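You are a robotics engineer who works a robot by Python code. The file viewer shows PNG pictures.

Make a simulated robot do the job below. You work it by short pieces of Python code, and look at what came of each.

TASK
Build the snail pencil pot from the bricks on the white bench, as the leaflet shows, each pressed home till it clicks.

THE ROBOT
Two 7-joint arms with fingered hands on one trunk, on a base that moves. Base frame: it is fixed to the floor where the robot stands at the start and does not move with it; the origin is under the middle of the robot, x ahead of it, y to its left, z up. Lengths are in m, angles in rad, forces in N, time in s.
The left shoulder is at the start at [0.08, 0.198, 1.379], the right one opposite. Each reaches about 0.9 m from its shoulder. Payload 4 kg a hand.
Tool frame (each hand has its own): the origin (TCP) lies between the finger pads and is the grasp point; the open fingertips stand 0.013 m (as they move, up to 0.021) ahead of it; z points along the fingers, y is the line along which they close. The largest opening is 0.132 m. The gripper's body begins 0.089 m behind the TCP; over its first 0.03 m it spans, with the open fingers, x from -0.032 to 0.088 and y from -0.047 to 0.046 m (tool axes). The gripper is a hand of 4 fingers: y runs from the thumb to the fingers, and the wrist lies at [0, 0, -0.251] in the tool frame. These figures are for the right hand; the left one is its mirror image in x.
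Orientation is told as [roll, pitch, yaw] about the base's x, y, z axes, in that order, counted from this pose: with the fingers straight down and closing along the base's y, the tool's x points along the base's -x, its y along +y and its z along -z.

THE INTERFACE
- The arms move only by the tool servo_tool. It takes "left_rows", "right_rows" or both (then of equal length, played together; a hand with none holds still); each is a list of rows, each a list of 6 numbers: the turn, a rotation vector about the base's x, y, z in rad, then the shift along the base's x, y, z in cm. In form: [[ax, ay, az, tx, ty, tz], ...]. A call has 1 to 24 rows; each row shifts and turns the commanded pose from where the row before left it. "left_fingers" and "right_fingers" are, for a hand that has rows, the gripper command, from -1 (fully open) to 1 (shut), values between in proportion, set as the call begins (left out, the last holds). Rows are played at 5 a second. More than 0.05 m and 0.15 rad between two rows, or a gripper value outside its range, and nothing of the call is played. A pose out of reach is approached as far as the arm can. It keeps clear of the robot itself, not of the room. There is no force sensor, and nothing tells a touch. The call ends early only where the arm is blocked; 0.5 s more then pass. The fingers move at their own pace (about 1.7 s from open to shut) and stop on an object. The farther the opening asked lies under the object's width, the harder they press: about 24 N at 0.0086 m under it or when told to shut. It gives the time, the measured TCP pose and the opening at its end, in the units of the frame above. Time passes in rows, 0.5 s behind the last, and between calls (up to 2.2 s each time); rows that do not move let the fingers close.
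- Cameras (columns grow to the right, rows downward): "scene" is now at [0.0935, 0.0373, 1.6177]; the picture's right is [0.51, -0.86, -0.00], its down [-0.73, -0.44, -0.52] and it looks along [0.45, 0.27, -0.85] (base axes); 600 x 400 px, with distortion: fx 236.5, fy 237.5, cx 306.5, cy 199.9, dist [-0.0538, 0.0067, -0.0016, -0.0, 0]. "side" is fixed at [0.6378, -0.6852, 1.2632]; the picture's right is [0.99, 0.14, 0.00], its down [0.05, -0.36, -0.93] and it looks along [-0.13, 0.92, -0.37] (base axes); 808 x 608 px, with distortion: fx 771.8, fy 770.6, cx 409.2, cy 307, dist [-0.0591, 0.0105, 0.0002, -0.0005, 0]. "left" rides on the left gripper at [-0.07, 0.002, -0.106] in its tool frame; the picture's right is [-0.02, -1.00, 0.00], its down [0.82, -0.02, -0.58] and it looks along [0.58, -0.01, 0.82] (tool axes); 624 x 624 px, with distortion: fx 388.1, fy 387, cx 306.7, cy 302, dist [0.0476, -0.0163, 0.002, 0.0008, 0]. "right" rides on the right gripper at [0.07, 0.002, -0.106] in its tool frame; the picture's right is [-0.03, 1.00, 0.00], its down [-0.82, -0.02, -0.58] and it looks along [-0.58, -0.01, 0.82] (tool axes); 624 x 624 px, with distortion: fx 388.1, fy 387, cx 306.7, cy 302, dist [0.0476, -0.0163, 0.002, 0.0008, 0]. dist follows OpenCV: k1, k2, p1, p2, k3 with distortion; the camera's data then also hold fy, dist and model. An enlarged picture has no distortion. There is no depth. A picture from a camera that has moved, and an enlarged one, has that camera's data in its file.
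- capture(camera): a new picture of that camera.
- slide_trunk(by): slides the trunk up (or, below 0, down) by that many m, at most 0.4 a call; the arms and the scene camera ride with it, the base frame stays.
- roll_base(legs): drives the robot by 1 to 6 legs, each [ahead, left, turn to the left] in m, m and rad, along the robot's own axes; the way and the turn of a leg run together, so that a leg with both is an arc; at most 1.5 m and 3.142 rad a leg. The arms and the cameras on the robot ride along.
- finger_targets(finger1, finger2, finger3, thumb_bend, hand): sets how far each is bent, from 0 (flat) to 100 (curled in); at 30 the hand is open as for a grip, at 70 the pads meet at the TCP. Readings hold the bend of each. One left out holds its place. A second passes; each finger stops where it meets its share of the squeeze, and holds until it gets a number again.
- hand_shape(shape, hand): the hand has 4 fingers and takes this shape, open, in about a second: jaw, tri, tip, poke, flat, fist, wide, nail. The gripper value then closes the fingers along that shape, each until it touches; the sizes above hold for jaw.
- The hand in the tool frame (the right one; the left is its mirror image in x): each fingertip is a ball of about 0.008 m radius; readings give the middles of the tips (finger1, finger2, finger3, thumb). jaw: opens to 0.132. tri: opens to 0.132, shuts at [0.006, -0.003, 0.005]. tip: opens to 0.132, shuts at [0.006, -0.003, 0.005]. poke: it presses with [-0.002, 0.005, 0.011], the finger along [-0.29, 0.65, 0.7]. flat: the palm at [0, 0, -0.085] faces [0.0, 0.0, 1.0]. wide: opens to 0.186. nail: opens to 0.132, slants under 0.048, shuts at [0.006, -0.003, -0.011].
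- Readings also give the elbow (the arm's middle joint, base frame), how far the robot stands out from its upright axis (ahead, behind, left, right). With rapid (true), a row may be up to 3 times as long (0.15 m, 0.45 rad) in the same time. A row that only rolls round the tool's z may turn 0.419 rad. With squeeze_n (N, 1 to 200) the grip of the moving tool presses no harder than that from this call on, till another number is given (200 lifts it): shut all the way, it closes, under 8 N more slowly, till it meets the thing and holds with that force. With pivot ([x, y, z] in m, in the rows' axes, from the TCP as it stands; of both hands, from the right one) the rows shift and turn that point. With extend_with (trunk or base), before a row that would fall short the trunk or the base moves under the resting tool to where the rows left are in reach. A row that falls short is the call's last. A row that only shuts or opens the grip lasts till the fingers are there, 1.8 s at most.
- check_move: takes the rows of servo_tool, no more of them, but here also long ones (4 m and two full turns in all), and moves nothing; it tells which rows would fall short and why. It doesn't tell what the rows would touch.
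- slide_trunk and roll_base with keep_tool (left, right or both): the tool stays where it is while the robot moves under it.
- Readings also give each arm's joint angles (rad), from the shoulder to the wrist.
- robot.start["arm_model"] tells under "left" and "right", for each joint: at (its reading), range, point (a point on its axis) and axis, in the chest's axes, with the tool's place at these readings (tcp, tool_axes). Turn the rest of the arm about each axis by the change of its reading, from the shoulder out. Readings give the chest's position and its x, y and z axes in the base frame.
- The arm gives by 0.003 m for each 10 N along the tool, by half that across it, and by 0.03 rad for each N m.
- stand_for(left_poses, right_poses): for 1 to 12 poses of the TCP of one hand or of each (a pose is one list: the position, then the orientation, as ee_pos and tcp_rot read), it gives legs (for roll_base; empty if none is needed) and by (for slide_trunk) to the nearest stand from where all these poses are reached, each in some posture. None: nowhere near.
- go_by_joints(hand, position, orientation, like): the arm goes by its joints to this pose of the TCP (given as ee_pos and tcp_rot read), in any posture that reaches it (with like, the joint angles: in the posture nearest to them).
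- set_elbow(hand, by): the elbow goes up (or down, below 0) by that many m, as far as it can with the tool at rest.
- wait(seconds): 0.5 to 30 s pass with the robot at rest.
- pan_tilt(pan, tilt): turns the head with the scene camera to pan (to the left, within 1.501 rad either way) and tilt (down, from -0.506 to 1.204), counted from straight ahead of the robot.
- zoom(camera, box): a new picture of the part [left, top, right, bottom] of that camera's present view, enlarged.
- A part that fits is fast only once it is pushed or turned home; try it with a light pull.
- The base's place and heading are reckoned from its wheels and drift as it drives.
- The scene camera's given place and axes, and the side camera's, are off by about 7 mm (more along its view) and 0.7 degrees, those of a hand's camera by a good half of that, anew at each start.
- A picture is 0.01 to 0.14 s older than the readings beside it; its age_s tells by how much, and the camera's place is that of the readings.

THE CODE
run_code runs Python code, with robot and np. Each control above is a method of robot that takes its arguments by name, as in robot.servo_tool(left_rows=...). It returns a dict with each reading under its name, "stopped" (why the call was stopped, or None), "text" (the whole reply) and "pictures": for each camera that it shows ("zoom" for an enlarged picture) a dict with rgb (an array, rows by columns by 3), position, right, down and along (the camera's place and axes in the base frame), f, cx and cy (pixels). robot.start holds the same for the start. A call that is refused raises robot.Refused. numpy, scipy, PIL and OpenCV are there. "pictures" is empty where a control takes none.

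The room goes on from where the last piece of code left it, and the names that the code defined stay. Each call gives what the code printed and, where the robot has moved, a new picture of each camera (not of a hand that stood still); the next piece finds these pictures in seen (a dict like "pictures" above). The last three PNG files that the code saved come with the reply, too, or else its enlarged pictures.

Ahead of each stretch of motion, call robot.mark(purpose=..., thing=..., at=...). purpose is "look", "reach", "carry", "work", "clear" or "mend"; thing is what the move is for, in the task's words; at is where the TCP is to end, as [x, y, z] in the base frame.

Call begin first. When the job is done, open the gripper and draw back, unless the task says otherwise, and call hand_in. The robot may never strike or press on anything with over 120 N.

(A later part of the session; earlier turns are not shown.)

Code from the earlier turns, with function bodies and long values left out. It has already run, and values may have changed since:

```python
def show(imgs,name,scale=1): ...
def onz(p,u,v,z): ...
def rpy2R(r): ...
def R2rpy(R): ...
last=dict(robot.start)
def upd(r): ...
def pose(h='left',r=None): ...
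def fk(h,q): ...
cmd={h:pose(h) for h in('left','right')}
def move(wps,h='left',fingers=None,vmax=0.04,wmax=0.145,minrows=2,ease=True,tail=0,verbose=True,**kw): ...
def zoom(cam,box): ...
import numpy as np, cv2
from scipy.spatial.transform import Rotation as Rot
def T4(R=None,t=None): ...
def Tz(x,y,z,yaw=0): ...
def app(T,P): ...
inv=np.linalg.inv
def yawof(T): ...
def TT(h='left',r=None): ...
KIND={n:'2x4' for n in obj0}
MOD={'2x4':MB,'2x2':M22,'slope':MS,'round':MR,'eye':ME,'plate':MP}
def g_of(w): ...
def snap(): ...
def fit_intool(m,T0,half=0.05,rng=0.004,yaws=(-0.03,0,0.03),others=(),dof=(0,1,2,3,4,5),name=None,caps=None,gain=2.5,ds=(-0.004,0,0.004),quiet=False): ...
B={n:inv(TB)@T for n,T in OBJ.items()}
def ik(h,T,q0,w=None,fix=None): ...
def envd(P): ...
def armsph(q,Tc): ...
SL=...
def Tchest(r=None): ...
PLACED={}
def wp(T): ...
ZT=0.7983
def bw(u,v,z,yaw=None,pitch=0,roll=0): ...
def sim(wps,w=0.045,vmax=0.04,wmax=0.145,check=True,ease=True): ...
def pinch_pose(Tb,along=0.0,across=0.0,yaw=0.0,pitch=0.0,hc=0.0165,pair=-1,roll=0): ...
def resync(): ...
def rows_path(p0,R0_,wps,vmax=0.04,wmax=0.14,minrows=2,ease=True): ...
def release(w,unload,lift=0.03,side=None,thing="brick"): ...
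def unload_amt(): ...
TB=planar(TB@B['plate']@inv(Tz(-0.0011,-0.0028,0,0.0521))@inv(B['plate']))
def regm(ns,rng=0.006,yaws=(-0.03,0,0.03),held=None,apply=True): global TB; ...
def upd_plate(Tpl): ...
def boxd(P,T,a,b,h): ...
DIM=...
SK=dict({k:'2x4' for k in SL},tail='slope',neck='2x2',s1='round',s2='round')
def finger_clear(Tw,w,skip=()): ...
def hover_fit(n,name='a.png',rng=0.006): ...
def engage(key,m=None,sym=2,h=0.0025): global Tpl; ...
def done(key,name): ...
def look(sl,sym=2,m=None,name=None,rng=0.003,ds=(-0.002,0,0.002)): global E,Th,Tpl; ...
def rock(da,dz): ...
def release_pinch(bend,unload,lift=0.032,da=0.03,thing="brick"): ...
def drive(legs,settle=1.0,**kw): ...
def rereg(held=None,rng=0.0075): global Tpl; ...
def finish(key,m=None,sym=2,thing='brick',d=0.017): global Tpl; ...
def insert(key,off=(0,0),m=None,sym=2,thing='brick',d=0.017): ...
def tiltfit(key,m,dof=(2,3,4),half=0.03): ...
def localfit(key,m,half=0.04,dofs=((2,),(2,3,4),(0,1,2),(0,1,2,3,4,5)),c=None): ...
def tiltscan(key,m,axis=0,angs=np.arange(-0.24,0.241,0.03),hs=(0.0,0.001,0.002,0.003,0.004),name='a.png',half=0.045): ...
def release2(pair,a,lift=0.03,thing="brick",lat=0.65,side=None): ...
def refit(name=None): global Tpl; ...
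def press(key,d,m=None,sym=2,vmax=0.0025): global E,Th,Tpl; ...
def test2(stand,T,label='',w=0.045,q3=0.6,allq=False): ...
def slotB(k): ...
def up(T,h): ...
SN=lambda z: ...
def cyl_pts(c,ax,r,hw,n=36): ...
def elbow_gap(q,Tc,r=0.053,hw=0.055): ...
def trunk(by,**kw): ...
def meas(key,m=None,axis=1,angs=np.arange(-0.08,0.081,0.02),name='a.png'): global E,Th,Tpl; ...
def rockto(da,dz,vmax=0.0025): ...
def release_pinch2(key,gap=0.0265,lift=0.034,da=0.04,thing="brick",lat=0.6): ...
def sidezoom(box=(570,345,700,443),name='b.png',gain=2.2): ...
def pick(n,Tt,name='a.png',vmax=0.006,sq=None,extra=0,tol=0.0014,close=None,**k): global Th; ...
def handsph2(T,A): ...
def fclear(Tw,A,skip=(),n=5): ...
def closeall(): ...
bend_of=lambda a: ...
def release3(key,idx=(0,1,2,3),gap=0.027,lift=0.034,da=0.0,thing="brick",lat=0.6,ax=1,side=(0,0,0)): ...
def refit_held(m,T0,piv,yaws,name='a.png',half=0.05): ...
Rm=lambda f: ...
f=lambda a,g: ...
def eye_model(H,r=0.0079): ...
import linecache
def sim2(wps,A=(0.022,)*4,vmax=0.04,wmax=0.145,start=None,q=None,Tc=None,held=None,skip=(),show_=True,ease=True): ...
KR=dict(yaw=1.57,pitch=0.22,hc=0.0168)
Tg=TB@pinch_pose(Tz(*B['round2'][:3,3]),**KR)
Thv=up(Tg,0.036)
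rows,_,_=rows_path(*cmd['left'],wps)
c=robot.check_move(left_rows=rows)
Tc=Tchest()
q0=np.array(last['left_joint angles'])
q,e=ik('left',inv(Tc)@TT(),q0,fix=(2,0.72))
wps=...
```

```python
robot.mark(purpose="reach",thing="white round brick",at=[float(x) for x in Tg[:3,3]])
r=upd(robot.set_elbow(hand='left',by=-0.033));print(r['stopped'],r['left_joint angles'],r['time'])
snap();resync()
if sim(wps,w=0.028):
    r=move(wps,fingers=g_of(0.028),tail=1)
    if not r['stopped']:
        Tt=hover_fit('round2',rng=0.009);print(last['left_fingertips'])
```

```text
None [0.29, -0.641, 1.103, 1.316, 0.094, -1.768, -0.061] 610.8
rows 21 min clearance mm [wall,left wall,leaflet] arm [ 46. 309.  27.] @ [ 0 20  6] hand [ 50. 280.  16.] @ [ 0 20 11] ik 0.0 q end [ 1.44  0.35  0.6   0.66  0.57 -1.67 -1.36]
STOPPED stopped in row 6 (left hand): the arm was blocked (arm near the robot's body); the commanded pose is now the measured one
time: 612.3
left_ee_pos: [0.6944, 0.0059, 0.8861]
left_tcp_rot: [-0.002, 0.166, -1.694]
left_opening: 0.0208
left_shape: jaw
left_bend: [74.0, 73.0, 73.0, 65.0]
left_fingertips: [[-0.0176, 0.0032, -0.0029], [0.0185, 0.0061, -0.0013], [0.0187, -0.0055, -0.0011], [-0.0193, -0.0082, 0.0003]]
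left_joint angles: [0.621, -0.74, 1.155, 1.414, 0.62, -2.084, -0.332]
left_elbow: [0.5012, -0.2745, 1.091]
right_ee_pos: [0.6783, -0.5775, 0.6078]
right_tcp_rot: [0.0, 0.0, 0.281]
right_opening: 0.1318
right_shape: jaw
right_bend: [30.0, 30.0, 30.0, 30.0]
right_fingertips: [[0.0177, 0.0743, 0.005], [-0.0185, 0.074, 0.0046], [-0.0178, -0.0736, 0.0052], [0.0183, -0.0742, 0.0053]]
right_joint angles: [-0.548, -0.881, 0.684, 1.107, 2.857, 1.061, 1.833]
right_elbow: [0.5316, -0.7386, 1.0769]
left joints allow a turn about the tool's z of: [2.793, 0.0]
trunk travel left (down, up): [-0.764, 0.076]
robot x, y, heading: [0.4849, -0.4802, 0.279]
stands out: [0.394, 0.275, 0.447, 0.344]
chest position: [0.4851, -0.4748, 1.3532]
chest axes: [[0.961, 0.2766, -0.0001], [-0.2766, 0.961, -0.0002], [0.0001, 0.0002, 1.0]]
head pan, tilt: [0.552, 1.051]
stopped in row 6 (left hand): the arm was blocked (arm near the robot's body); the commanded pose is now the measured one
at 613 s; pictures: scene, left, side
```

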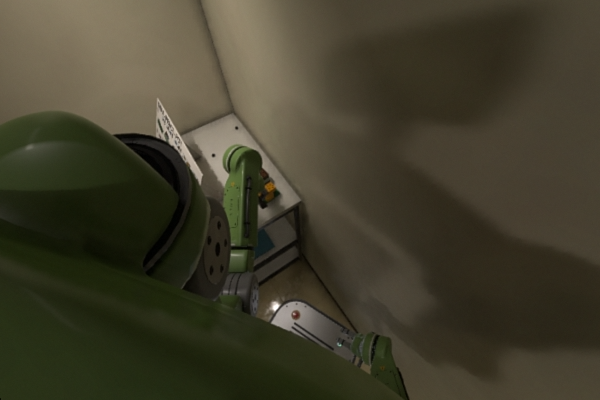

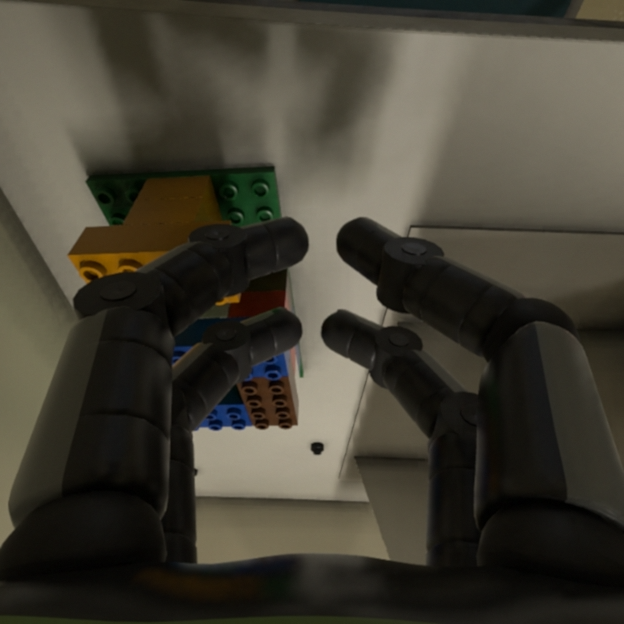

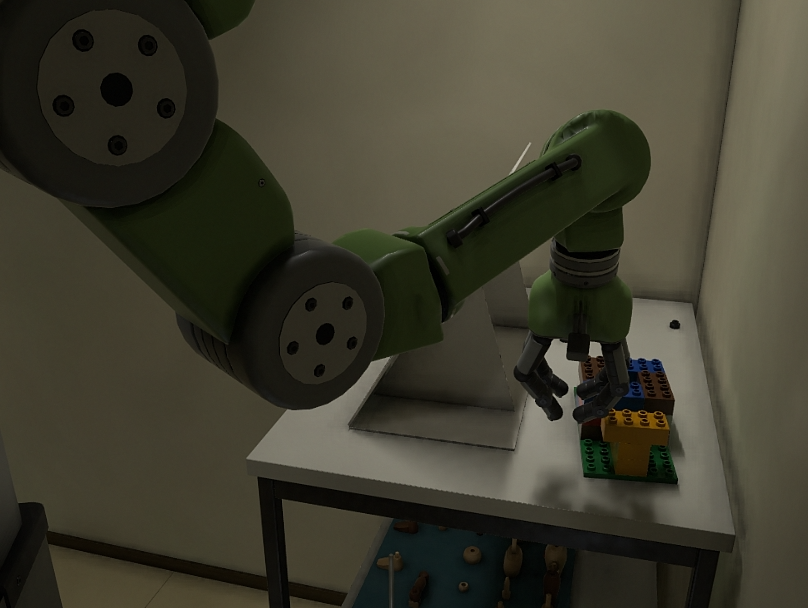

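```python
r=robot.capture(camera='left');print(r['text'][:1500]);print([k for k in r])
Tc=Tchest();q0=np.array(last['left_joint angles'])
for q3 in (1.155,0.9,0.75,0.6,0.4,0.2,0.0,-0.2):
    q,e=ik('left',inv(Tc)@TT(),q0,fix=(2,q3));p,R,pts,ax=fk('left',q)
    print(q3,np.round(q,2),round(e,4),'j3',np.round(pts[2],3),'j4',np.round(pts[3],3))
```

```text
taken
['stopped', 'text', 'taken', 'pictures']
1.155 [ 0.61 -0.74  1.16  1.41  0.62 -2.09 -0.32] 0.0 j3 [-0.013  0.132 -0.124] j4 [ 0.07   0.191 -0.263]
0.9 [ 0.61 -0.59  0.9   1.6   0.7  -2.22 -0.25] 0.0 j3 [ 0.003  0.144 -0.14 ] j4 [ 0.073  0.193 -0.288]
0.75 [ 0.61 -0.5   0.75  1.7   0.74 -2.29 -0.21] 0.0 j3 [ 0.013  0.151 -0.147] j4 [ 0.076  0.195 -0.301]
0.6 [ 0.61 -0.41  0.6   1.8   0.78 -2.35 -0.17] 0.0 j3 [ 0.024  0.159 -0.154] j4 [ 0.079  0.197 -0.312]
0.4 [ 0.61 -0.3   0.4   1.93  0.84 -2.43 -0.12] 0.0 j3 [ 0.038  0.169 -0.16 ] j4 [ 0.082  0.199 -0.324]
0.2 [ 0.61 -0.19  0.2   2.05  0.88 -2.49 -0.08] 0.0 j3 [ 0.053  0.179 -0.165] j4 [ 0.085  0.201 -0.332]
0.0 [ 0.61 -0.08  0.    2.16  0.91 -2.53 -0.05] 0.0 j3 [ 0.068  0.189 -0.167] j4 [ 0.086  0.203 -0.337]
-0.2 [ 0.61  0.02 -0.2   2.26  0.92 -2.54 -0.04] 0.0 j3 [ 0.082  0.199 -0.168] j4 [ 0.087  0.203 -0.339]
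at 613 s; pictures: none, as the robot has not moved
```

```python
robot.mark(purpose="mend",thing="white round brick",at=[float(x) for x in pose('left')[0]])
r=upd(robot.set_elbow(hand='left',by=-0.05));print(r['text'])
```

```text
time: 613.7
left_ee_pos: [0.7055, 0.0082, 0.8913]
left_tcp_rot: [0.002, 0.211, -1.685]
left_opening: 0.0282
left_shape: jaw
left_bend: [62.0, 62.0, 62.0, 61.0]
left_fingertips: [[-0.0181, 0.021, 0.0052], [0.0183, 0.0219, 0.005], [0.0186, -0.0226, 0.0048], [-0.0201, -0.0219, 0.0048]]
left_joint angles: [0.576, -0.731, 1.147, 1.428, 0.569, -2.047, -0.305]
left_elbow: [0.5017, -0.2717, 1.0891]
right_ee_pos: [0.6782, -0.5777, 0.6078]
right_tcp_rot: [0.0, 0.0, 0.281]
right_opening: 0.1318
right_shape: jaw
right_bend: [30.0, 30.0, 30.0, 30.0]
right_fingertips: [[0.0177, 0.0743, 0.005], [-0.0185, 0.074, 0.0046], [-0.0178, -0.0736, 0.0052], [0.0183, -0.0742, 0.0053]]
right_joint angles: [-0.548, -0.881, 0.684, 1.107, 2.857, 1.061, 1.833]
right_elbow: [0.5316, -0.7386, 1.0769]
trunk travel left (down, up): [-0.764, 0.076]
robot x, y, heading: [0.4849, -0.4802, 0.279]
stands out: [0.41, 0.275, 0.447, 0.344]
chest position: [0.4853, -0.4749, 1.3533]
chest axes: [[0.961, 0.2766, -0.0002], [-0.2766, 0.961, -0.0001], [0.0002, 0.0002, 1.0]]
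head pan, tilt: [0.552, 1.051]
at 614 s; pictures: scene, left, side
```

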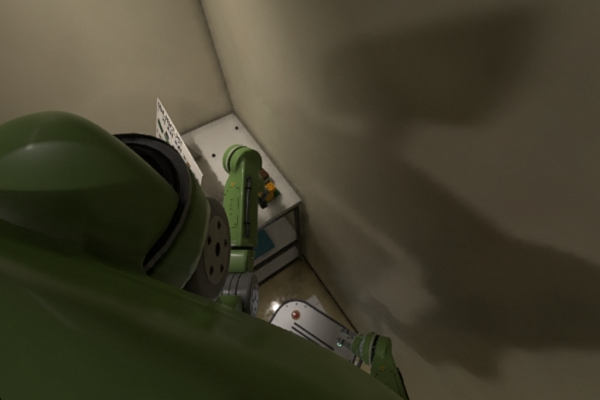

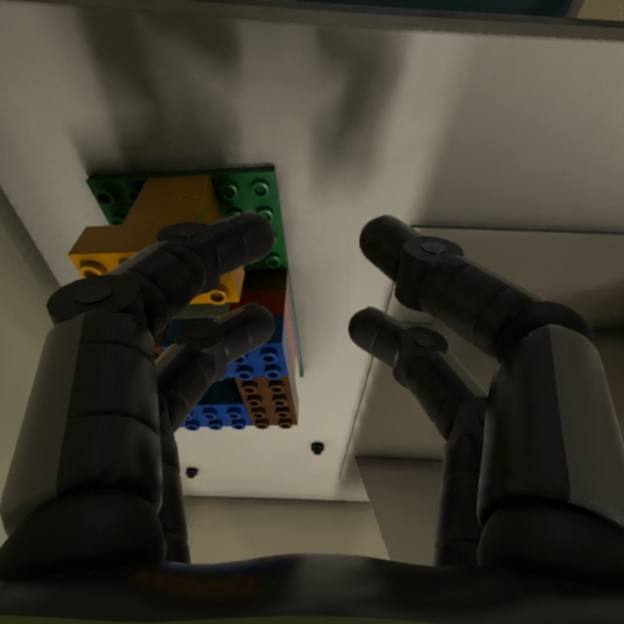

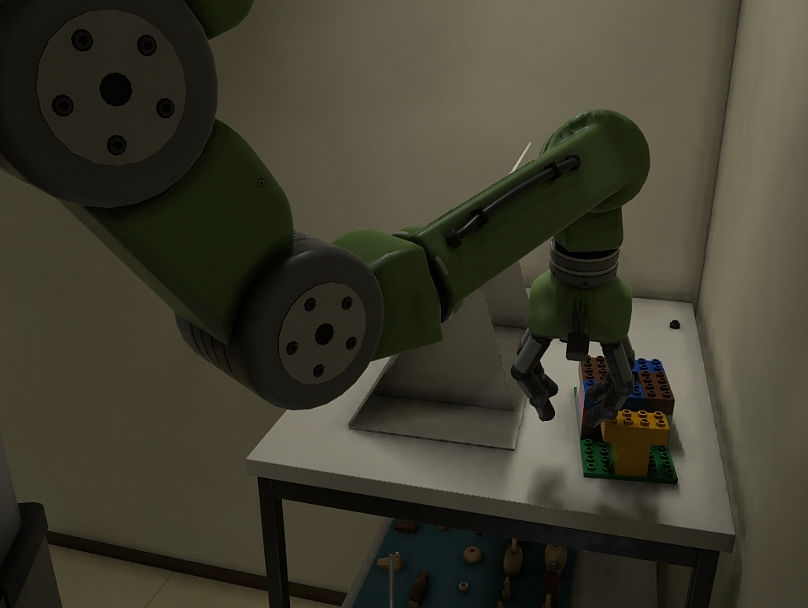

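```python
snap();cmd['left']=pose('left')
Tc=Tchest();q0=np.array(last['left_joint angles'])
pv,Rv=bw(0.27,0.032,0.868,1.55,0.0);Tv=T4(Rv,pv)
qv,e=ik('left',inv(Tc)@Tv,q0,fix=(2,0.72));print(np.round(qv,3),e)
Tcb=inv(TB)@Tc
for s in np.linspace(0,1,9):
    q=q0+s*(qv-q0);p,R,pts,ax=fk('left',q);T=Tcb@T4(R,p);S,ra=armsph(q,Tcb)
    print(np.round(T[:3,3],3),'j3',np.round(pts[2],3),'arm',np.round((envd(S)-ra[:,None]).min(0)*1000),end=' ');fclear(TB@T,[0.022]*4,n=2)
print(R2rpy(Rv),np.abs(rpy2R(R2rpy(Rv))-Rv).max(),np.abs(rpy2R(last['left_tcp_rot'])-TT()[:3,:3]).max())
wps=[bw(0.2,0.022,0.862,1.53,-0.0),bw(0.085,0.028,0.86,1.55,0.0),bw(0.034,0.10,0.86,1.57,0.06),wp(Thv)]
sim2(wps+[wp(Tg)],q=qv,start=(pv,Rv))
```

```text
[ 0.827 -0.523  0.722  1.715  0.961 -2.47  -0.308] 3.1560676738204344e-07
[0.338 0.061 0.892] j3 [-0.015  0.136 -0.125] arm [116. 561. 101.] hand clearance mm {'head': 17.7, 'neck': 41.5}
[0.329 0.057 0.887] j3 [-0.01   0.135 -0.128] arm [125. 557.  92.] hand clearance mm {'head': 19.9, 'l': 43.5}
[0.32  0.053 0.883] j3 [-0.006  0.134 -0.131] arm [133. 553.  83.] hand clearance mm {'head': 24.0, 'l': 46.7}
[0.312 0.05  0.88 ] j3 [-0.001  0.134 -0.133] arm [141. 550.  74.] hand clearance mm {'head': 27.6, 'l': 51.7}
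[0.303 0.046 0.876] j3 [ 0.004  0.134 -0.136] arm [150. 547.  66.] hand clearance mm {'head': 32.2, 'neck': 56.5}
[0.295 0.042 0.874] j3 [ 0.008  0.134 -0.138] arm [159. 544.  58.] hand clearance mm {'head': 38.4, 'leaflet': 49.2}
[0.286 0.039 0.871] j3 [ 0.013  0.134 -0.141] arm [167. 541.  50.] hand clearance mm {'leaflet': 42.1, 'head': 45.5}
[0.278 0.035 0.87 ] j3 [ 0.018  0.135 -0.143] arm [176. 539.  43.] hand clearance mm {'leaflet': 35.7, 'head': 52.7}
[0.27  0.032 0.868] j3 [ 0.022  0.136 -0.145] arm [185. 537.  37.] hand clearance mm {'leaflet': 29.8, 'bench': 55.9}
[ 0.      0.     -1.7324] 2.220446049250313e-16 0.0
0 [0.26  0.031 0.867] q [ 0.86 -0.53  0.71  1.73 -2.47 -0.34] e0 arm w/l 195 33 hand w/l 189 26 head 69  
1 [0.237 0.027 0.865] q [ 0.94 -0.55  0.69  1.77 -2.46 -0.43] e0 arm w/l 218 30 hand w/l 212 23 head 90  
2 [0.198 0.022 0.862] q [ 1.08 -0.56  0.65  1.82 -2.45 -0.59] e0 arm w/l 253 37 hand w/l 250 23 head 125  
3 [0.159 0.024 0.861] q [ 1.23 -0.54  0.62  1.83 -2.46 -0.73] e0 arm w/l 246 55 hand w/l 290 22 l 160  
4 [0.12  0.026 0.861] q [ 1.37 -0.5   0.6   1.82 -2.47 -0.86] e0 arm w/l 235 82 hand w/l 329 34 l 193  
5 [0.082 0.032 0.86 ] q [ 1.5  -0.44  0.58  1.78 -2.48 -0.97] e0 arm w/l 228 109 hand w/l 367 34 l 225  
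6 [0.06  0.064 0.86 ] q [ 1.54 -0.33  0.55  1.7  -2.44 -1.03] e0 arm w/l 232 120 hand w/l 389 16 round2 201  
7 [0.037 0.096 0.86 ] q [ 1.57 -0.21  0.51  1.62 -2.38 -1.09] e0 arm w/l 239 123 hand w/l 412 33 round2 169  
8 [0.034 0.134 0.86 ] q [ 1.55 -0.09  0.47  1.53 -2.31 -1.11] e0 arm w/l 247 112 hand w/l 416 34 round2 132  
9 [0.033 0.173 0.86 ] q [ 1.52  0.02  0.43  1.44 -2.22 -1.14] e0 arm w/l 253 101 hand w/l 416 35 round2 95  
10 [0.033 0.213 0.86 ] q [ 1.49  0.14  0.37  1.34 -2.13 -1.17] e0 arm w/l 253 93 hand w/l 417 35 round2 60  
11 [0.032 0.252 0.86 ] q [ 1.47  0.26  0.32  1.23 -2.02 -1.21] e0 arm w/l 253 81 hand w/l 417 35 round2 34  
12 [0.032 0.291 0.86 ] q [ 1.45  0.39  0.25  1.11 -1.9  -1.26] e0 arm w/l 253 74 hand w/l 418 35 round2 27  
13 [0.031 0.314 0.855] q [ 1.44  0.48  0.2   1.02 -1.8  -1.3 ] e0 arm w/l 253 73 hand w/l 418 33 round2 19  
14 [0.031 0.314 0.838] q [ 1.44  0.5   0.16  0.99 -1.73 -1.33] e0 arm w/l 253 70 hand w/l 418 24 round2 6  
15 [0.031 0.314 0.828] q [ 1.44  0.51  0.14  0.97 -1.69 -1.35] e0 arm w/l 253 69 hand w/l 418 20 round2 5  
16 [0.031 0.314 0.824] q [ 1.44  0.52  0.13  0.96 -1.67 -1.36] e0 arm w/l 253 68 hand w/l 418 18 round2 5
at 614 s; pictures: none, as the robot has not moved
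```

```python
qv,e=ik('left',inv(Tc)@Tv,q0,fix=(2,0.75))
robot.mark(purpose="reach",thing="white round brick",at=[float(x) for x in Tg[:3,3]])
try:
    r=upd(robot.go_by_joints(hand='left',position=[float(x) for x in pv],orientation=[float(x) for x in R2rpy(Rv)],like=[float(x) for x in qv]))
    print(r['stopped'],r['time'],r['left_joint angles'],r['left_ee_pos'],pv,r['left_tcp_rot'],r['chest position'],r['left_fingertips'])
    snap();cmd['left']=(pose('left')[0],Rv)
    sim2(wps)
except robot.Refused as ex: print('refused',ex)
```

```text
stopped (right hand): the arm was blocked; the commanded pose is now the measured one 614.8 [0.649, -0.747, 1.159, 1.407, 0.639, -2.096, -0.351] [0.6846, 0.0047, 0.8821] [ 0.6335 -0.0093  0.868 ] [-0.005, 0.142, -1.692] [0.4854, -0.4749, 1.3533] [[-0.0181, 0.021, 0.0052], [0.0183, 0.0219, 0.005], [0.0186, -0.0226, 0.0048], [-0.0201, -0.0219, 0.0048]]
0 [0.31  0.051 0.881] q [ 0.73 -0.69  1.23  1.26 -2.26 -0.36] e0 arm w/l 145 58 hand w/l 139 48 head 28  
1 [0.288 0.045 0.877] q [ 0.78 -0.74  1.21  1.31 -2.25 -0.43] e0 arm w/l 167 44 hand w/l 161 33 head 45  
2 [0.252 0.036 0.871] q [ 0.89 -0.8   1.18  1.4  -2.23 -0.55] e0 arm w/l 203 30 hand w/l 197 19 head 77  GUARD
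3 [0.216 0.026 0.865] q [ 1.01 -0.84  1.14  1.46 -2.21 -0.69] e0 arm w/l 239 31 hand w/l 233 21 head 109  GUARD
4 [0.179 0.023 0.862] q [ 1.15 -0.84  1.11  1.5  -2.2  -0.83] e0 arm w/l 252 45 hand w/l 270 22 head 143  
5 [0.141 0.025 0.861] q [ 1.3  -0.81  1.09  1.49 -2.22 -0.96] e0 arm w/l 235 67 hand w/l 308 26 l 175  
6 [0.103 0.027 0.86 ] q [ 1.43 -0.76  1.07  1.47 -2.23 -1.08] e0 arm w/l 221 94 hand w/l 345 38 l 208  
7 [0.074 0.044 0.86 ] q [ 1.52 -0.67  1.05  1.41 -2.23 -1.16] e0 arm w/l 216 113 hand w/l 375 23 round2 221  
8 [0.052 0.075 0.86 ] q [ 1.55 -0.54  1.02  1.32 -2.2  -1.2 ] e0 arm w/l 219 124 hand w/l 397 19 round2 190  
9 [0.034 0.107 0.86 ] q [ 1.57 -0.41  0.97  1.23 -2.16 -1.23] e0 arm w/l 226 126 hand w/l 415 35 round2 159  
10 [0.033 0.144 0.86 ] q [ 1.54 -0.29  0.92  1.15 -2.11 -1.23] e0 arm w/l 235 115 hand w/l 416 34 round2 122  
11 [0.033 0.182 0.86 ] q [ 1.51 -0.16  0.86  1.07 -2.04 -1.24] e0 arm w/l 243 106 hand w/l 416 35 round2 87  
12 [0.032 0.22  0.86 ] q [ 1.49 -0.03  0.79  0.98 -1.96 -1.26] e0 arm w/l 251 99 hand w/l 417 35 round2 54  
13 [0.032 0.258 0.86 ] q [ 1.47  0.12  0.71  0.89 -1.88 -1.29] e0 arm w/l 253 88 hand w/l 417 35 round2 32  
14 [0.032 0.284 0.86 ] q [ 1.45  0.22  0.64  0.82 -1.81 -1.31] e0 arm w/l 253 83 hand w/l 418 35 round2 30  
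15 [0.031 0.301 0.86 ] q [ 1.45  0.29  0.59  0.77 -1.76 -1.33] e0 arm w/l 253 81 hand w/l 418 35 round2 24  
16 [0.031 0.311 0.86 ] q [ 1.44  0.33  0.56  0.75 -1.73 -1.34] e0 arm w/l 253 81 hand w/l 418 35 round2 23  
17 [0.031 0.314 0.86 ] q [ 1.44  0.35  0.55  0.74 -1.72 -1.34] e0 arm w/l 253 81 hand w/l 418 35 round2 23
at 615 s; pictures: scene, left, side
```

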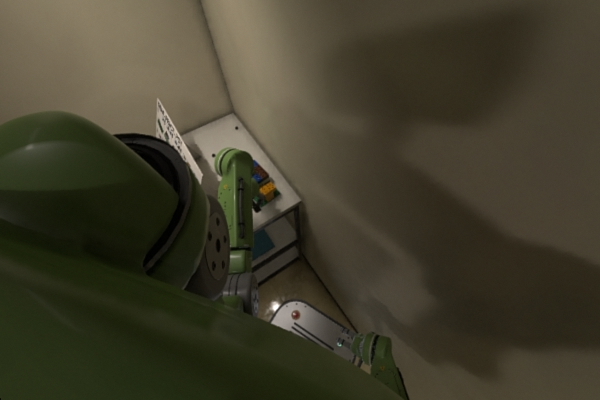

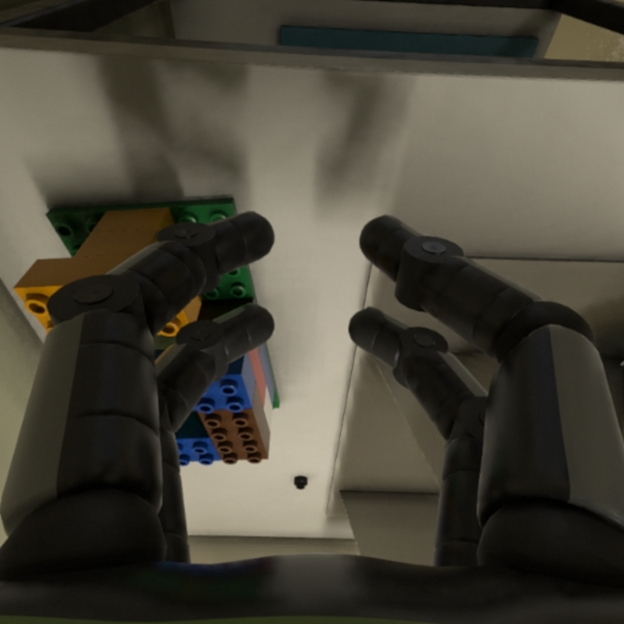

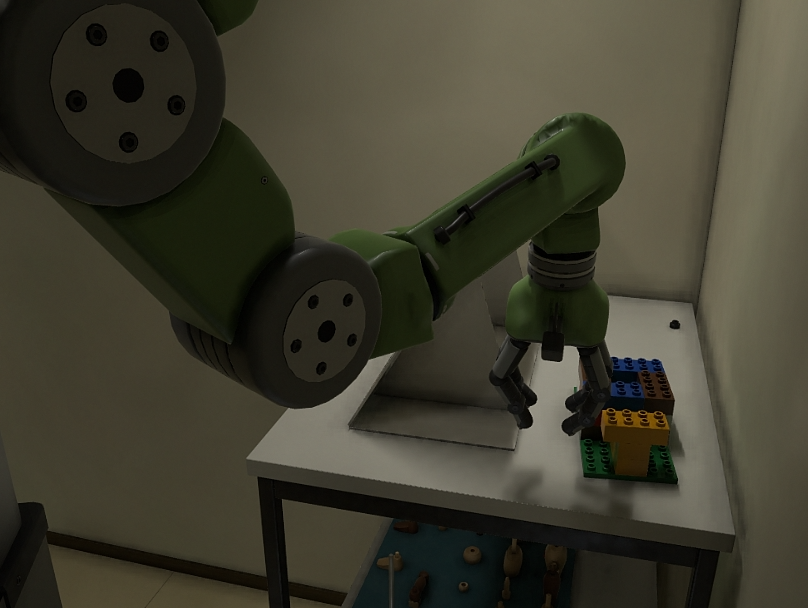

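```python
print(r['text'])
q0=np.array(last['left_joint angles']);Tcb=inv(TB)@Tchest();Tn=inv(TB)@TT()
for dz in (0.05,0.07):
    q=q0.copy()
    for s in np.linspace(0,dz,8):
        q,e=ik('left',inv(Tz(0,0,s)@Tcb)@Tn,q)
    print('dz',dz,np.round(q,2))
    KR=dict(yaw=1.57,pitch=0.36,hc=0.0168)
    Tg=TB@pinch_pose(Tz(*B['round2'][:3,3]),**KR);Thv=up(Tg,0.036)
    wps=[bw(0.295,0.046,0.862,1.55,0.02),bw(0.26,0.036,0.858,1.55,0.0),bw(0.2,0.027,0.856,1.53,-0.0),bw(0.085,0.028,0.858,1.55,0.0),bw(0.034,0.10,0.86,1.57,0.08),wp(Thv)]
    sim2(wps+[wp(Tg)],q=q,start=pose('left'),Tc=Tz(0,0,dz)@Tcb)
```

```text
time: 614.8
left_ee_pos: [0.6846, 0.0047, 0.8821]
left_tcp_rot: [-0.005, 0.142, -1.692]
left_opening: 0.0282
left_shape: jaw
left_bend: [62.0, 62.0, 62.0, 61.0]
left_fingertips: [[-0.0181, 0.021, 0.0052], [0.0183, 0.0219, 0.005], [0.0186, -0.0226, 0.0048], [-0.0201, -0.0219, 0.0048]]
left_joint angles: [0.649, -0.747, 1.159, 1.407, 0.639, -2.096, -0.351]
left_elbow: [0.5007, -0.2769, 1.0901]
right_ee_pos: [0.6784, -0.5776, 0.6076]
right_tcp_rot: [0.0, 0.0, 0.281]
right_opening: 0.1318
right_shape: jaw
right_bend: [30.0, 30.0, 30.0, 30.0]
right_fingertips: [[0.0177, 0.0743, 0.005], [-0.0185, 0.074, 0.0046], [-0.0178, -0.0736, 0.0052], [0.0183, -0.0742, 0.0053]]
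right_joint angles: [-0.548, -0.881, 0.682, 1.105, 2.857, 1.061, 1.833]
right_elbow: [0.5316, -0.7386, 1.0769]
trunk travel left (down, up): [-0.764, 0.076]
robot x, y, heading: [0.4849, -0.4802, 0.279]
stands out: [0.39, 0.275, 0.451, 0.344]
chest position: [0.4854, -0.4749, 1.3533]
chest axes: [[0.961, 0.2766, -0.0003], [-0.2766, 0.961, -0.0001], [0.0003, 0.0002, 1.0]]
head pan, tilt: [0.552, 1.051]
stopped (right hand): the arm was blocked; the commanded pose is now the measured one
dz 0.05 [ 0.65 -0.69  1.03  1.36  0.55 -1.92 -0.43]
0 [0.312 0.051 0.877] q [ 0.68 -0.68  1.02  1.34 -1.94 -0.46] e0 arm w/l 141 70 hand w/l 137 62 head 25  
1 [0.297 0.047 0.864] q [ 0.75 -0.65  1.02  1.28 -1.99 -0.53] e0 arm w/l 158 45 hand w/l 152 42 head 32  
2 [0.262 0.036 0.858] q [ 0.86 -0.69  1.01  1.32 -2.   -0.64] e0 arm w/l 193 24 hand w/l 187 22 head 64  
3 [0.224 0.031 0.857] q [ 0.99 -0.73  0.99  1.38 -2.   -0.78] e0 arm w/l 231 22 hand w/l 225 19 head 98  
4 [0.186 0.027 0.856] q [ 1.13 -0.75  0.97  1.41 -2.   -0.93] e0 arm w/l 253 36 hand w/l 263 18 head 134  
5 [0.148 0.027 0.857] q [ 1.27 -0.74  0.96  1.41 -2.01 -1.06] e0 arm w/l 239 59 hand w/l 301 20 l 167  
6 [0.11  0.028 0.858] q [ 1.41 -0.7   0.95  1.4  -2.02 -1.18] e0 arm w/l 225 88 hand w/l 339 36 l 201  
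7 [0.077 0.039 0.858] q [ 1.51 -0.63  0.93  1.36 -2.02 -1.27] e0 arm w/l 218 111 hand w/l 372 27 round2 227  
8 [0.055 0.07  0.859] q [ 1.55 -0.52  0.9   1.29 -1.99 -1.32] e0 arm w/l 221 123 hand w/l 394 17 round2 194  
9 [0.034 0.101 0.86 ] q [ 1.58 -0.4   0.86  1.21 -1.95 -1.36] e0 arm w/l 226 132 hand w/l 415 35 round2 164  
10 [0.034 0.139 0.86 ] q [ 1.55 -0.29  0.82  1.14 -1.88 -1.37] e0 arm w/l 234 125 hand w/l 416 34 round2 127  
11 [0.033 0.177 0.861] q [ 1.53 -0.19  0.77  1.08 -1.8  -1.39] e0 arm w/l 241 117 hand w/l 416 34 round2 92  
12 [0.033 0.216 0.861] q [ 1.51 -0.08  0.71  1.01 -1.7  -1.41] e0 arm w/l 248 111 hand w/l 417 34 round2 59  
13 [0.032 0.254 0.862] q [ 1.49  0.04  0.64  0.93 -1.6  -1.44] e0 arm w/l 253 105 hand w/l 417 35 round2 37  
14 [0.032 0.292 0.862] q [ 1.47  0.17  0.56  0.85 -1.49 -1.48] e0 arm w/l 253 99 hand w/l 418 35 round2 27  
15 [0.031 0.313 0.857] q [ 1.46  0.25  0.49  0.78 -1.4  -1.51] e0 arm w/l 253 94 hand w/l 418 32 round2 18  
16 [0.031 0.313 0.839] q [ 1.46  0.28  0.44  0.75 -1.34 -1.54] e0 arm w/l 253 91 hand w/l 418 24 round2 6  
17 [0.031 0.313 0.83 ] q [ 1.46  0.3   0.41  0.73 -1.3  -1.56] e0 arm w/l 253 90 hand w/l 418 19 round2 5  
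18 [0.031 0.313 0.826] q [ 1.46  0.31  0.4   0.72 -1.28 -1.56] e0 arm w/l 253 89 hand w/l 418 17 round2 5  
dz 0.07 [ 0.65 -0.66  0.98  1.33  0.51 -1.85 -0.46]
0 [0.312 0.051 0.877] q [ 0.68 -0.65  0.97  1.31 -1.87 -0.49] e0 arm w/l 141 70 hand w/l 137 62 head 25  
1 [0.297 0.047 0.864] q [ 0.75 -0.62  0.96  1.26 -1.92 -0.57] e0 arm w/l 158 45 hand w/l 152 42 head 32  
2 [0.262 0.036 0.858] q [ 0.86 -0.66  0.96  1.29 -1.93 -0.68] e0 arm w/l 193 24 hand w/l 187 22 head 64  
3 [0.224 0.031 0.857] q [ 0.99 -0.7   0.94  1.34 -1.93 -0.82] e0 arm w/l 231 22 hand w/l 225 19 head 98  
4 [0.186 0.027 0.856] q [ 1.13 -0.72  0.93  1.37 -1.93 -0.96] e0 arm w/l 253 36 hand w/l 263 18 head 134  
5 [0.148 0.027 0.857] q [ 1.27 -0.71  0.91  1.38 -1.94 -1.09] e0 arm w/l 240 59 hand w/l 301 20 l 167  
6 [0.11  0.028 0.858] q [ 1.41 -0.67  0.9   1.37 -1.95 -1.22] e0 arm w/l 226 88 hand w/l 339 36 l 201  
7 [0.077 0.039 0.858] q [ 1.51 -0.61  0.89  1.33 -1.95 -1.31] e0 arm w/l 219 111 hand w/l 372 27 round2 227  
8 [0.055 0.07  0.859] q [ 1.55 -0.49  0.86  1.25 -1.92 -1.36] e0 arm w/l 222 123 hand w/l 394 17 round2 194  
9 [0.034 0.101 0.86 ] q [ 1.58 -0.37  0.82  1.18 -1.88 -1.4 ] e0 arm w/l 227 134 hand w/l 415 35 round2 164  
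10 [0.034 0.139 0.86 ] q [ 1.55 -0.27  0.78  1.11 -1.8  -1.41] e0 arm w/l 235 127 hand w/l 416 34 round2 127  
11 [0.033 0.177 0.861] q [ 1.53 -0.17  0.72  1.04 -1.72 -1.43] e0 arm w/l 242 119 hand w/l 416 34 round2 92  
12 [0.033 0.216 0.861] q [ 1.51 -0.05  0.66  0.97 -1.63 -1.45] e0 arm w/l 250 114 hand w/l 417 34 round2 59  
13 [0.032 0.254 0.862] q [ 1.49  0.06  0.59  0.89 -1.53 -1.48] e0 arm w/l 253 109 hand w/l 417 35 round2 37  
14 [0.032 0.292 0.862] q [ 1.47  0.2   0.51  0.8  -1.41 -1.51] e0 arm w/l 253 104 hand w/l 418 35 round2 27  
15 [0.031 0.313 0.857] q [ 1.46  0.29  0.44  0.74 -1.32 -1.55] e0 arm w/l 253 100 hand w/l 418 32 round2 18  
16 [0.031 0.313 0.839] q [ 1.46  0.32  0.38  0.7  -1.25 -1.58] e0 arm w/l 253 97 hand w/l 418 24 round2 6  
17 [0.031 0.313 0.83 ] q [ 1.46  0.35  0.35  0.67 -1.21 -1.6 ] e0 arm w/l 253 96 hand w/l 418 19 round2 5  
18 [0.031 0.313 0.826] q [ 1.46  0.36  0.34  0.66 -1.2  -1.6 ] e0 arm w/l 253 95 hand w/l 418 17 round2 5
at 615 s; pictures: none, as the robot has not moved
```

```python
robot.mark(purpose="mend",thing="white round brick",at=[float(x) for x in pose('left')[0]])
r=trunk(0.065,keep_tool='left');print(r['left_joint angles'])
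resync()
sim2(wps)
```

```text
trunk 616.5 None [0.485, -0.4766, 1.4152] [0.6845, 0.0038, 0.881]
[0.649, -0.691, 1.033, 1.319, 0.52, -1.869, -0.457]
0 [0.312 0.05  0.876] q [ 0.68 -0.67  1.03  1.29 -1.88 -0.49] e0 arm w/l 142 70 hand w/l 137 62 head 25  
1 [0.297 0.046 0.863] q [ 0.75 -0.64  1.02  1.23 -1.93 -0.56] e0 arm w/l 158 45 hand w/l 152 41 head 32  
2 [0.261 0.036 0.858] q [ 0.86 -0.69  1.01  1.27 -1.95 -0.67] e0 arm w/l 194 24 hand w/l 188 22 head 64  
3 [0.223 0.03  0.857] q [ 0.99 -0.73  0.99  1.33 -1.94 -0.81] e0 arm w/l 232 22 hand w/l 226 20 head 99  
4 [0.185 0.027 0.856] q [ 1.13 -0.74  0.98  1.36 -1.94 -0.96] e0 arm w/l 253 36 hand w/l 263 18 head 135  
5 [0.147 0.027 0.857] q [ 1.27 -0.73  0.97  1.36 -1.95 -1.09] e0 arm w/l 239 60 hand w/l 302 20 l 168  
6 [0.109 0.028 0.858] q [ 1.41 -0.7   0.95  1.35 -1.97 -1.21] e0 arm w/l 225 88 hand w/l 340 36 l 202  
7 [0.077 0.04  0.858] q [ 1.51 -0.62  0.94  1.31 -1.97 -1.3 ] e0 arm w/l 218 111 hand w/l 372 26 round2 225  
8 [0.055 0.071 0.859] q [ 1.55 -0.51  0.91  1.23 -1.93 -1.35] e0 arm w/l 221 124 hand w/l 395 17 round2 193  
9 [0.034 0.103 0.86 ] q [ 1.58 -0.39  0.87  1.16 -1.89 -1.39] e0 arm w/l 227 134 hand w/l 415 35 round2 163  
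10 [0.033 0.141 0.86 ] q [ 1.55 -0.28  0.82  1.09 -1.82 -1.4 ] e0 arm w/l 235 126 hand w/l 416 34 round2 126  
11 [0.033 0.179 0.861] q [ 1.53 -0.18  0.77  1.03 -1.74 -1.42] e0 arm w/l 242 119 hand w/l 416 34 round2 90  
12 [0.033 0.217 0.861] q [ 1.5  -0.06  0.7   0.95 -1.64 -1.44] e0 arm w/l 249 113 hand w/l 417 34 round2 58  
13 [0.032 0.256 0.862] q [ 1.49  0.06  0.63  0.88 -1.54 -1.47] e0 arm w/l 253 108 hand w/l 417 35 round2 36  
14 [0.032 0.282 0.862] q [ 1.47  0.15  0.57  0.82 -1.46 -1.49] e0 arm w/l 253 105 hand w/l 418 35 round2 31  
15 [0.031 0.3   0.862] q [ 1.47  0.21  0.53  0.77 -1.41 -1.51] e0 arm w/l 253 102 hand w/l 418 35 round2 24  
16 [0.031 0.309 0.862] q [ 1.46  0.25  0.5   0.75 -1.38 -1.52] e0 arm w/l 253 100 hand w/l 418 35 round2 23  
17 [0.031 0.313 0.862] q [ 1.46  0.26  0.49  0.74 -1.36 -1.52] e0 arm w/l 253 100 hand w/l 418 35 round2 23
at 617 s; pictures: scene, right, side
```

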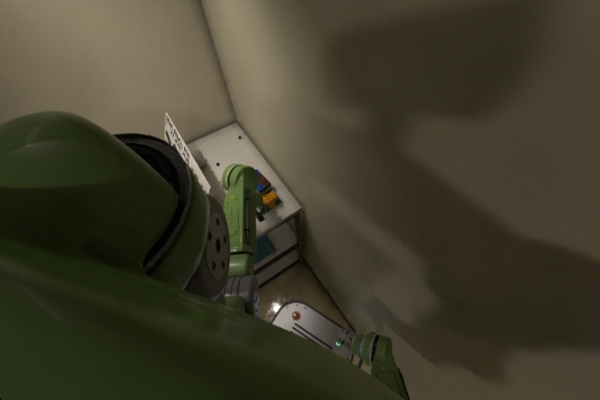

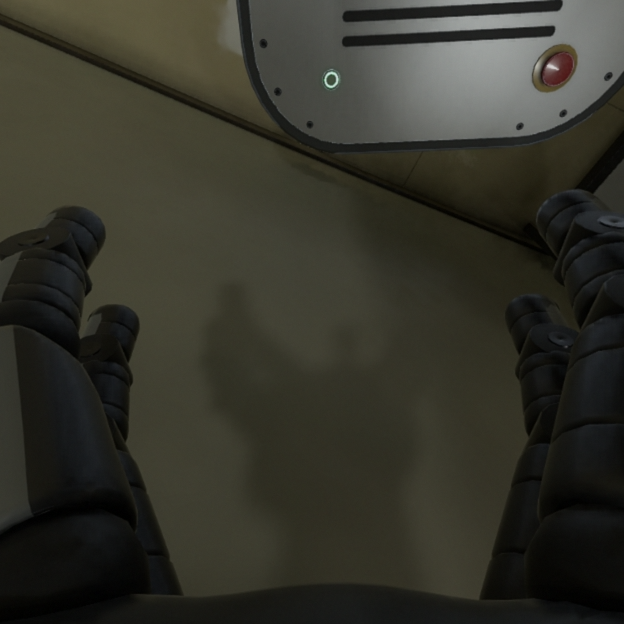

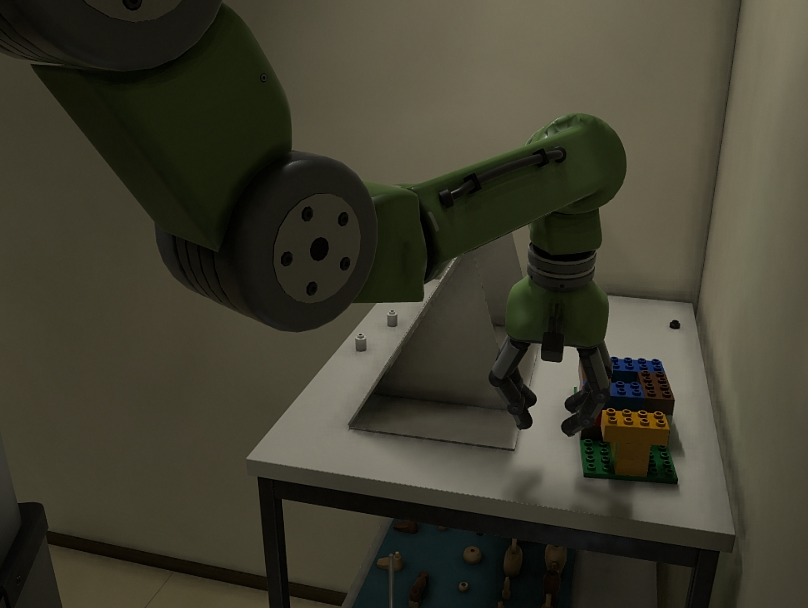

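```python
wps=[bw(0.30,0.048,0.858,1.55,0.02),bw(0.26,0.036,0.852,1.55,0.0),bw(0.2,0.027,0.852,1.53,-0.0),bw(0.085,0.026,0.856,1.55,0.0),bw(0.033,0.098,0.86,1.57,0.08),wp(Thv)]
robot.mark(purpose="reach",thing="white round brick",at=[float(x) for x in Tg[:3,3]])
if sim(wps,w=0.028):
    r=move(wps,tail=1)
    if not r['stopped']:
        Tt=hover_fit('round2',rng=0.009);print(last['left_fingertips'])
```

```text
rows 18 min clearance mm [wall,left wall,leaflet] arm [141. 345.  19.] @ [ 0 17  3] hand [135. 282.  17.] @ [ 0 17  8] ik 0.0 q end [ 1.46  0.26  0.49  0.74  0.5  -1.36 -1.53]
t 621.3 rows 19 pos [0.4368 0.302  0.8631] err mm [ 0.3 -0.3  1. ] rot err [-0.0003 -0.0019 -0.0013] open 0.0282 q [1.464, 0.239, 0.536, 0.724, 0.506, -1.365, -1.529]
fit mm [-34.47   4.07  57.  ] rot [-0.2439 -0.3034  1.3492] 0.667 3.81 129 147 0.048
round2 vs map mm [ 4.5  2.6 -0.7] 0.0
[[-0.0181, 0.021, 0.0052], [0.0183, 0.0219, 0.005], [0.0186, -0.0226, 0.0048], [-0.0201, -0.0219, 0.0048]]
at 621 s; pictures: scene, left, side, a.png
```

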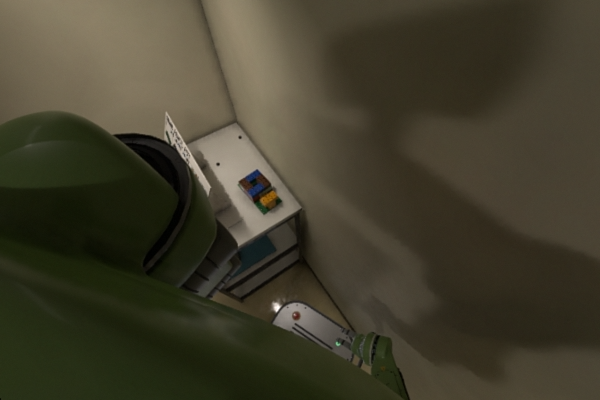

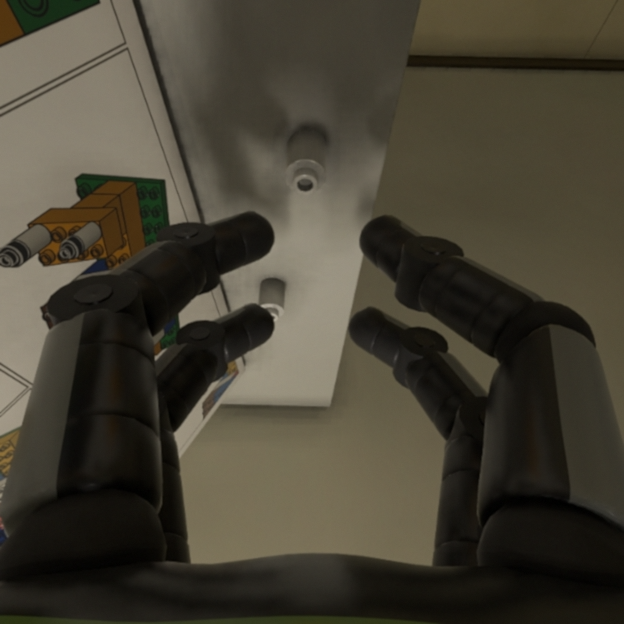

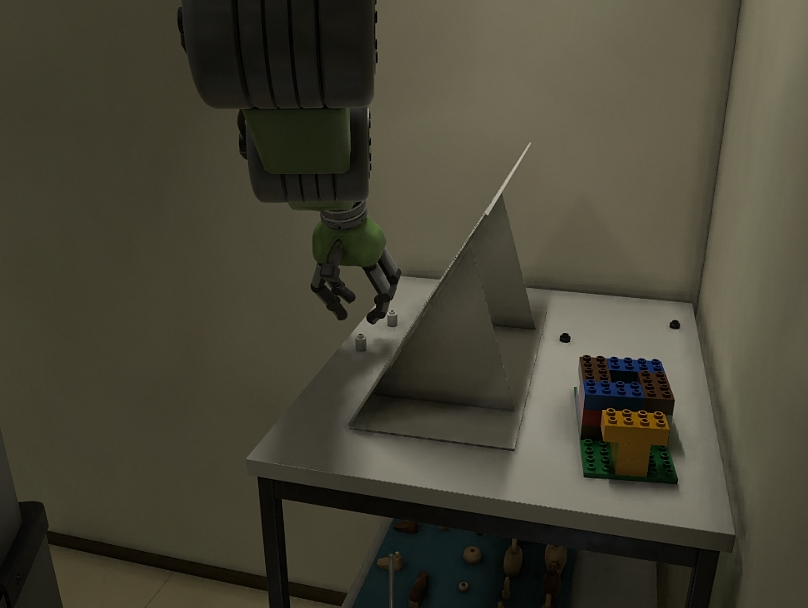

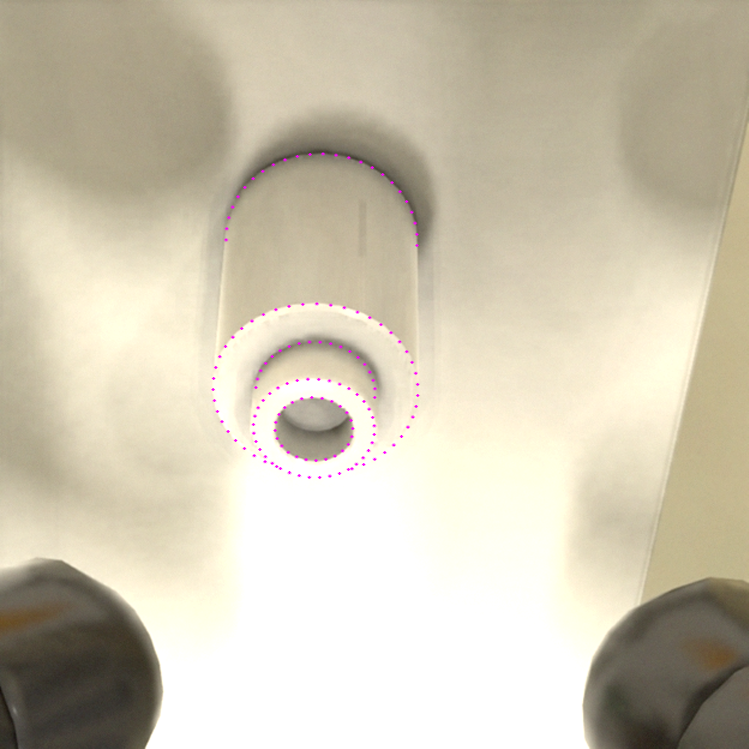

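```python
z=zoom('left',(0,140,190,330));show(np.clip(255*(z['rgb']/255.*2.0)**0.8,0,255).astype(np.uint8)[::-1,::-1],'b.png')
Ttb=inv(TT())@TB
for r_ in (0.0076,0.0077,0.0078,0.0079):
    m=eye_model(0.0192,r_)
    T=fit_intool(m,Tt,half=0.022,rng=0.002,yaws=(0,),dof=(0,1,2),ds=(-0.002,0,0.002))
    print(r_,np.round((inv(Ttb)@T)[:3,3],4))
p=seen['left']
for px in ((133,10),(160,100),(188,185),(232,318)):
    print(px,np.round(app(inv(TB),onz(p,px[0],px[1],ZT+0.002)),4))
```

```text
fit mm [-35.32   4.05  54.32] rot [-0.2439 -0.3034  1.3492] 0.619 1.52 125 145 0.074
0.0076 [0.0357 0.2987 0.7998]
fit mm [-35.07   4.06  55.1 ] rot [-0.2439 -0.3034  1.3492] 0.648 1.55 125 146 0.072
0.0077 [0.0358 0.2992 0.7992]
fit mm [-34.78   4.06  55.99] rot [-0.2439 -0.3034  1.3492] 0.65 1.53 129 147 0.053
0.0078 [0.0358 0.2998 0.7985]
fit mm [-34.46   4.05  56.94] rot [-0.2439 -0.3034  1.3492] 0.647 1.6 128 147 0.047
0.0079 [0.0358 0.3004 0.7977]
(133, 10) [0.0834 0.2597 0.8003]
(160, 100) [0.0834 0.2861 0.8003]
(188, 185) [0.0823 0.3229 0.8003]
(232, 318) [0.0783 0.4328 0.8003]
at 621 s; pictures: b.png
```

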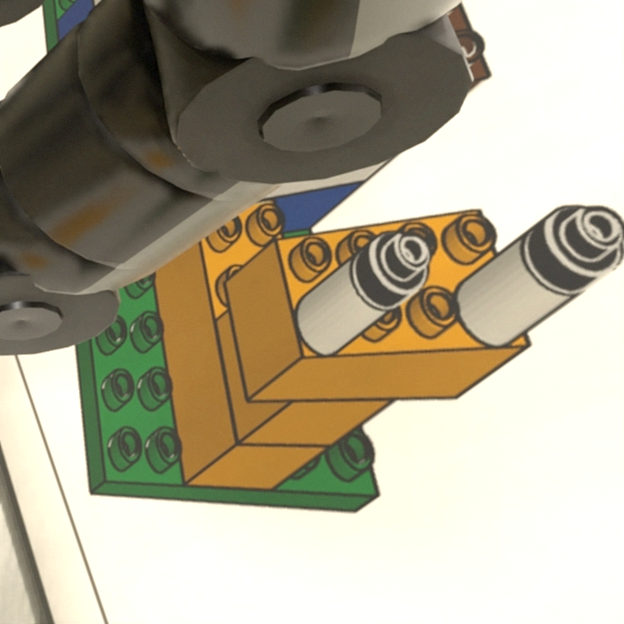

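```python
MR=eye_model(0.0192,0.00786);MOD['round']=MR
ME=eye_model(0.0064,0.00786);MOD['eye']=ME
Tt=fit_intool(MR,Tt,half=0.022,rng=0.002,yaws=(0,),dof=(0,1,2),ds=(0,))
T1=fit_intool(MR,inv(TT())@TB@B['round1']@Tz(0.004,0.002,0),half=0.025,rng=0.006,yaws=(0,),dof=(0,1),ds=(0,),name='b.png');print('round1',np.round((inv(TB)@TT()@T1)[:3,3],4))
yw=yawof(inv(TB)@TT()@Tt)
Th=pick('round2',Tt,yaw=1.57-yw,pitch=0.36,hc=0.0175,extra=0.8,tol=0.0009)
```

```text
fit mm [-34.59   4.06  56.58] rot [-0.2439 -0.3034  1.3492] 0.647 1.6 126 147 0.05
fit mm [54.4  22.26 89.76] rot [-0.3107 -0.266   1.7153] 0.96 3.58 61 65 0.043
round1 [0.0542 0.3951 0.7983]
t 623.4 rows 8 pos [0.4415 0.3046 0.8274] err mm [1.1 0.3 1.4] rot err [ 0.0037 -0.0024 -0.0007] open 0.0282 q [1.452, 0.325, 0.414, 0.641, 0.459, -1.216, -1.583]
fit mm [-23.45  -1.18  21.59] rot [-0.2457 -0.302   1.3502] 0.659 2.1 126 141 0.053
part off by mm (base axes) [-1.1  0.9  0.1]
t 623.8 rows 2 pos [0.4412 0.3033 0.8279] err mm [ 1.8 -1.9  1.9] rot err [0.0021 0.0006 0.0004] open 0.0282 q [1.454, 0.326, 0.412, 0.641, 0.459, -1.216, -1.587]
grip 625.1 0.0084 [[-0.0181, 0.0152, 0.0059], [0.0183, 0.0103, 0.0052], [0.018, -0.0069, 0.0044], [-0.0179, -0.0146, 0.0062]] [66.0, 69.0, 70.0, 66.0] None
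[[-0.0181, 0.0118, 0.0055], [0.018, 0.0058, 0.004], [0.0176, -0.0039, 0.0054], [-0.0184, -0.0134, 0.0054]] [68.0, 71.0, 72.0, 66.0]
fit mm [-24.62  -0.5   19.22] rot [-0.2344 -0.2934  1.3518] 0.784 2.42 110 119 0.029
tips in part [[12.3, -1.1, 15.2], [13.2, 32.9, 28.8], [3.7, 35.0, 27.4], [-12.4, 3.8, 15.1]]
at 626 s; pictures: scene, left, side, b.png, a.png
```

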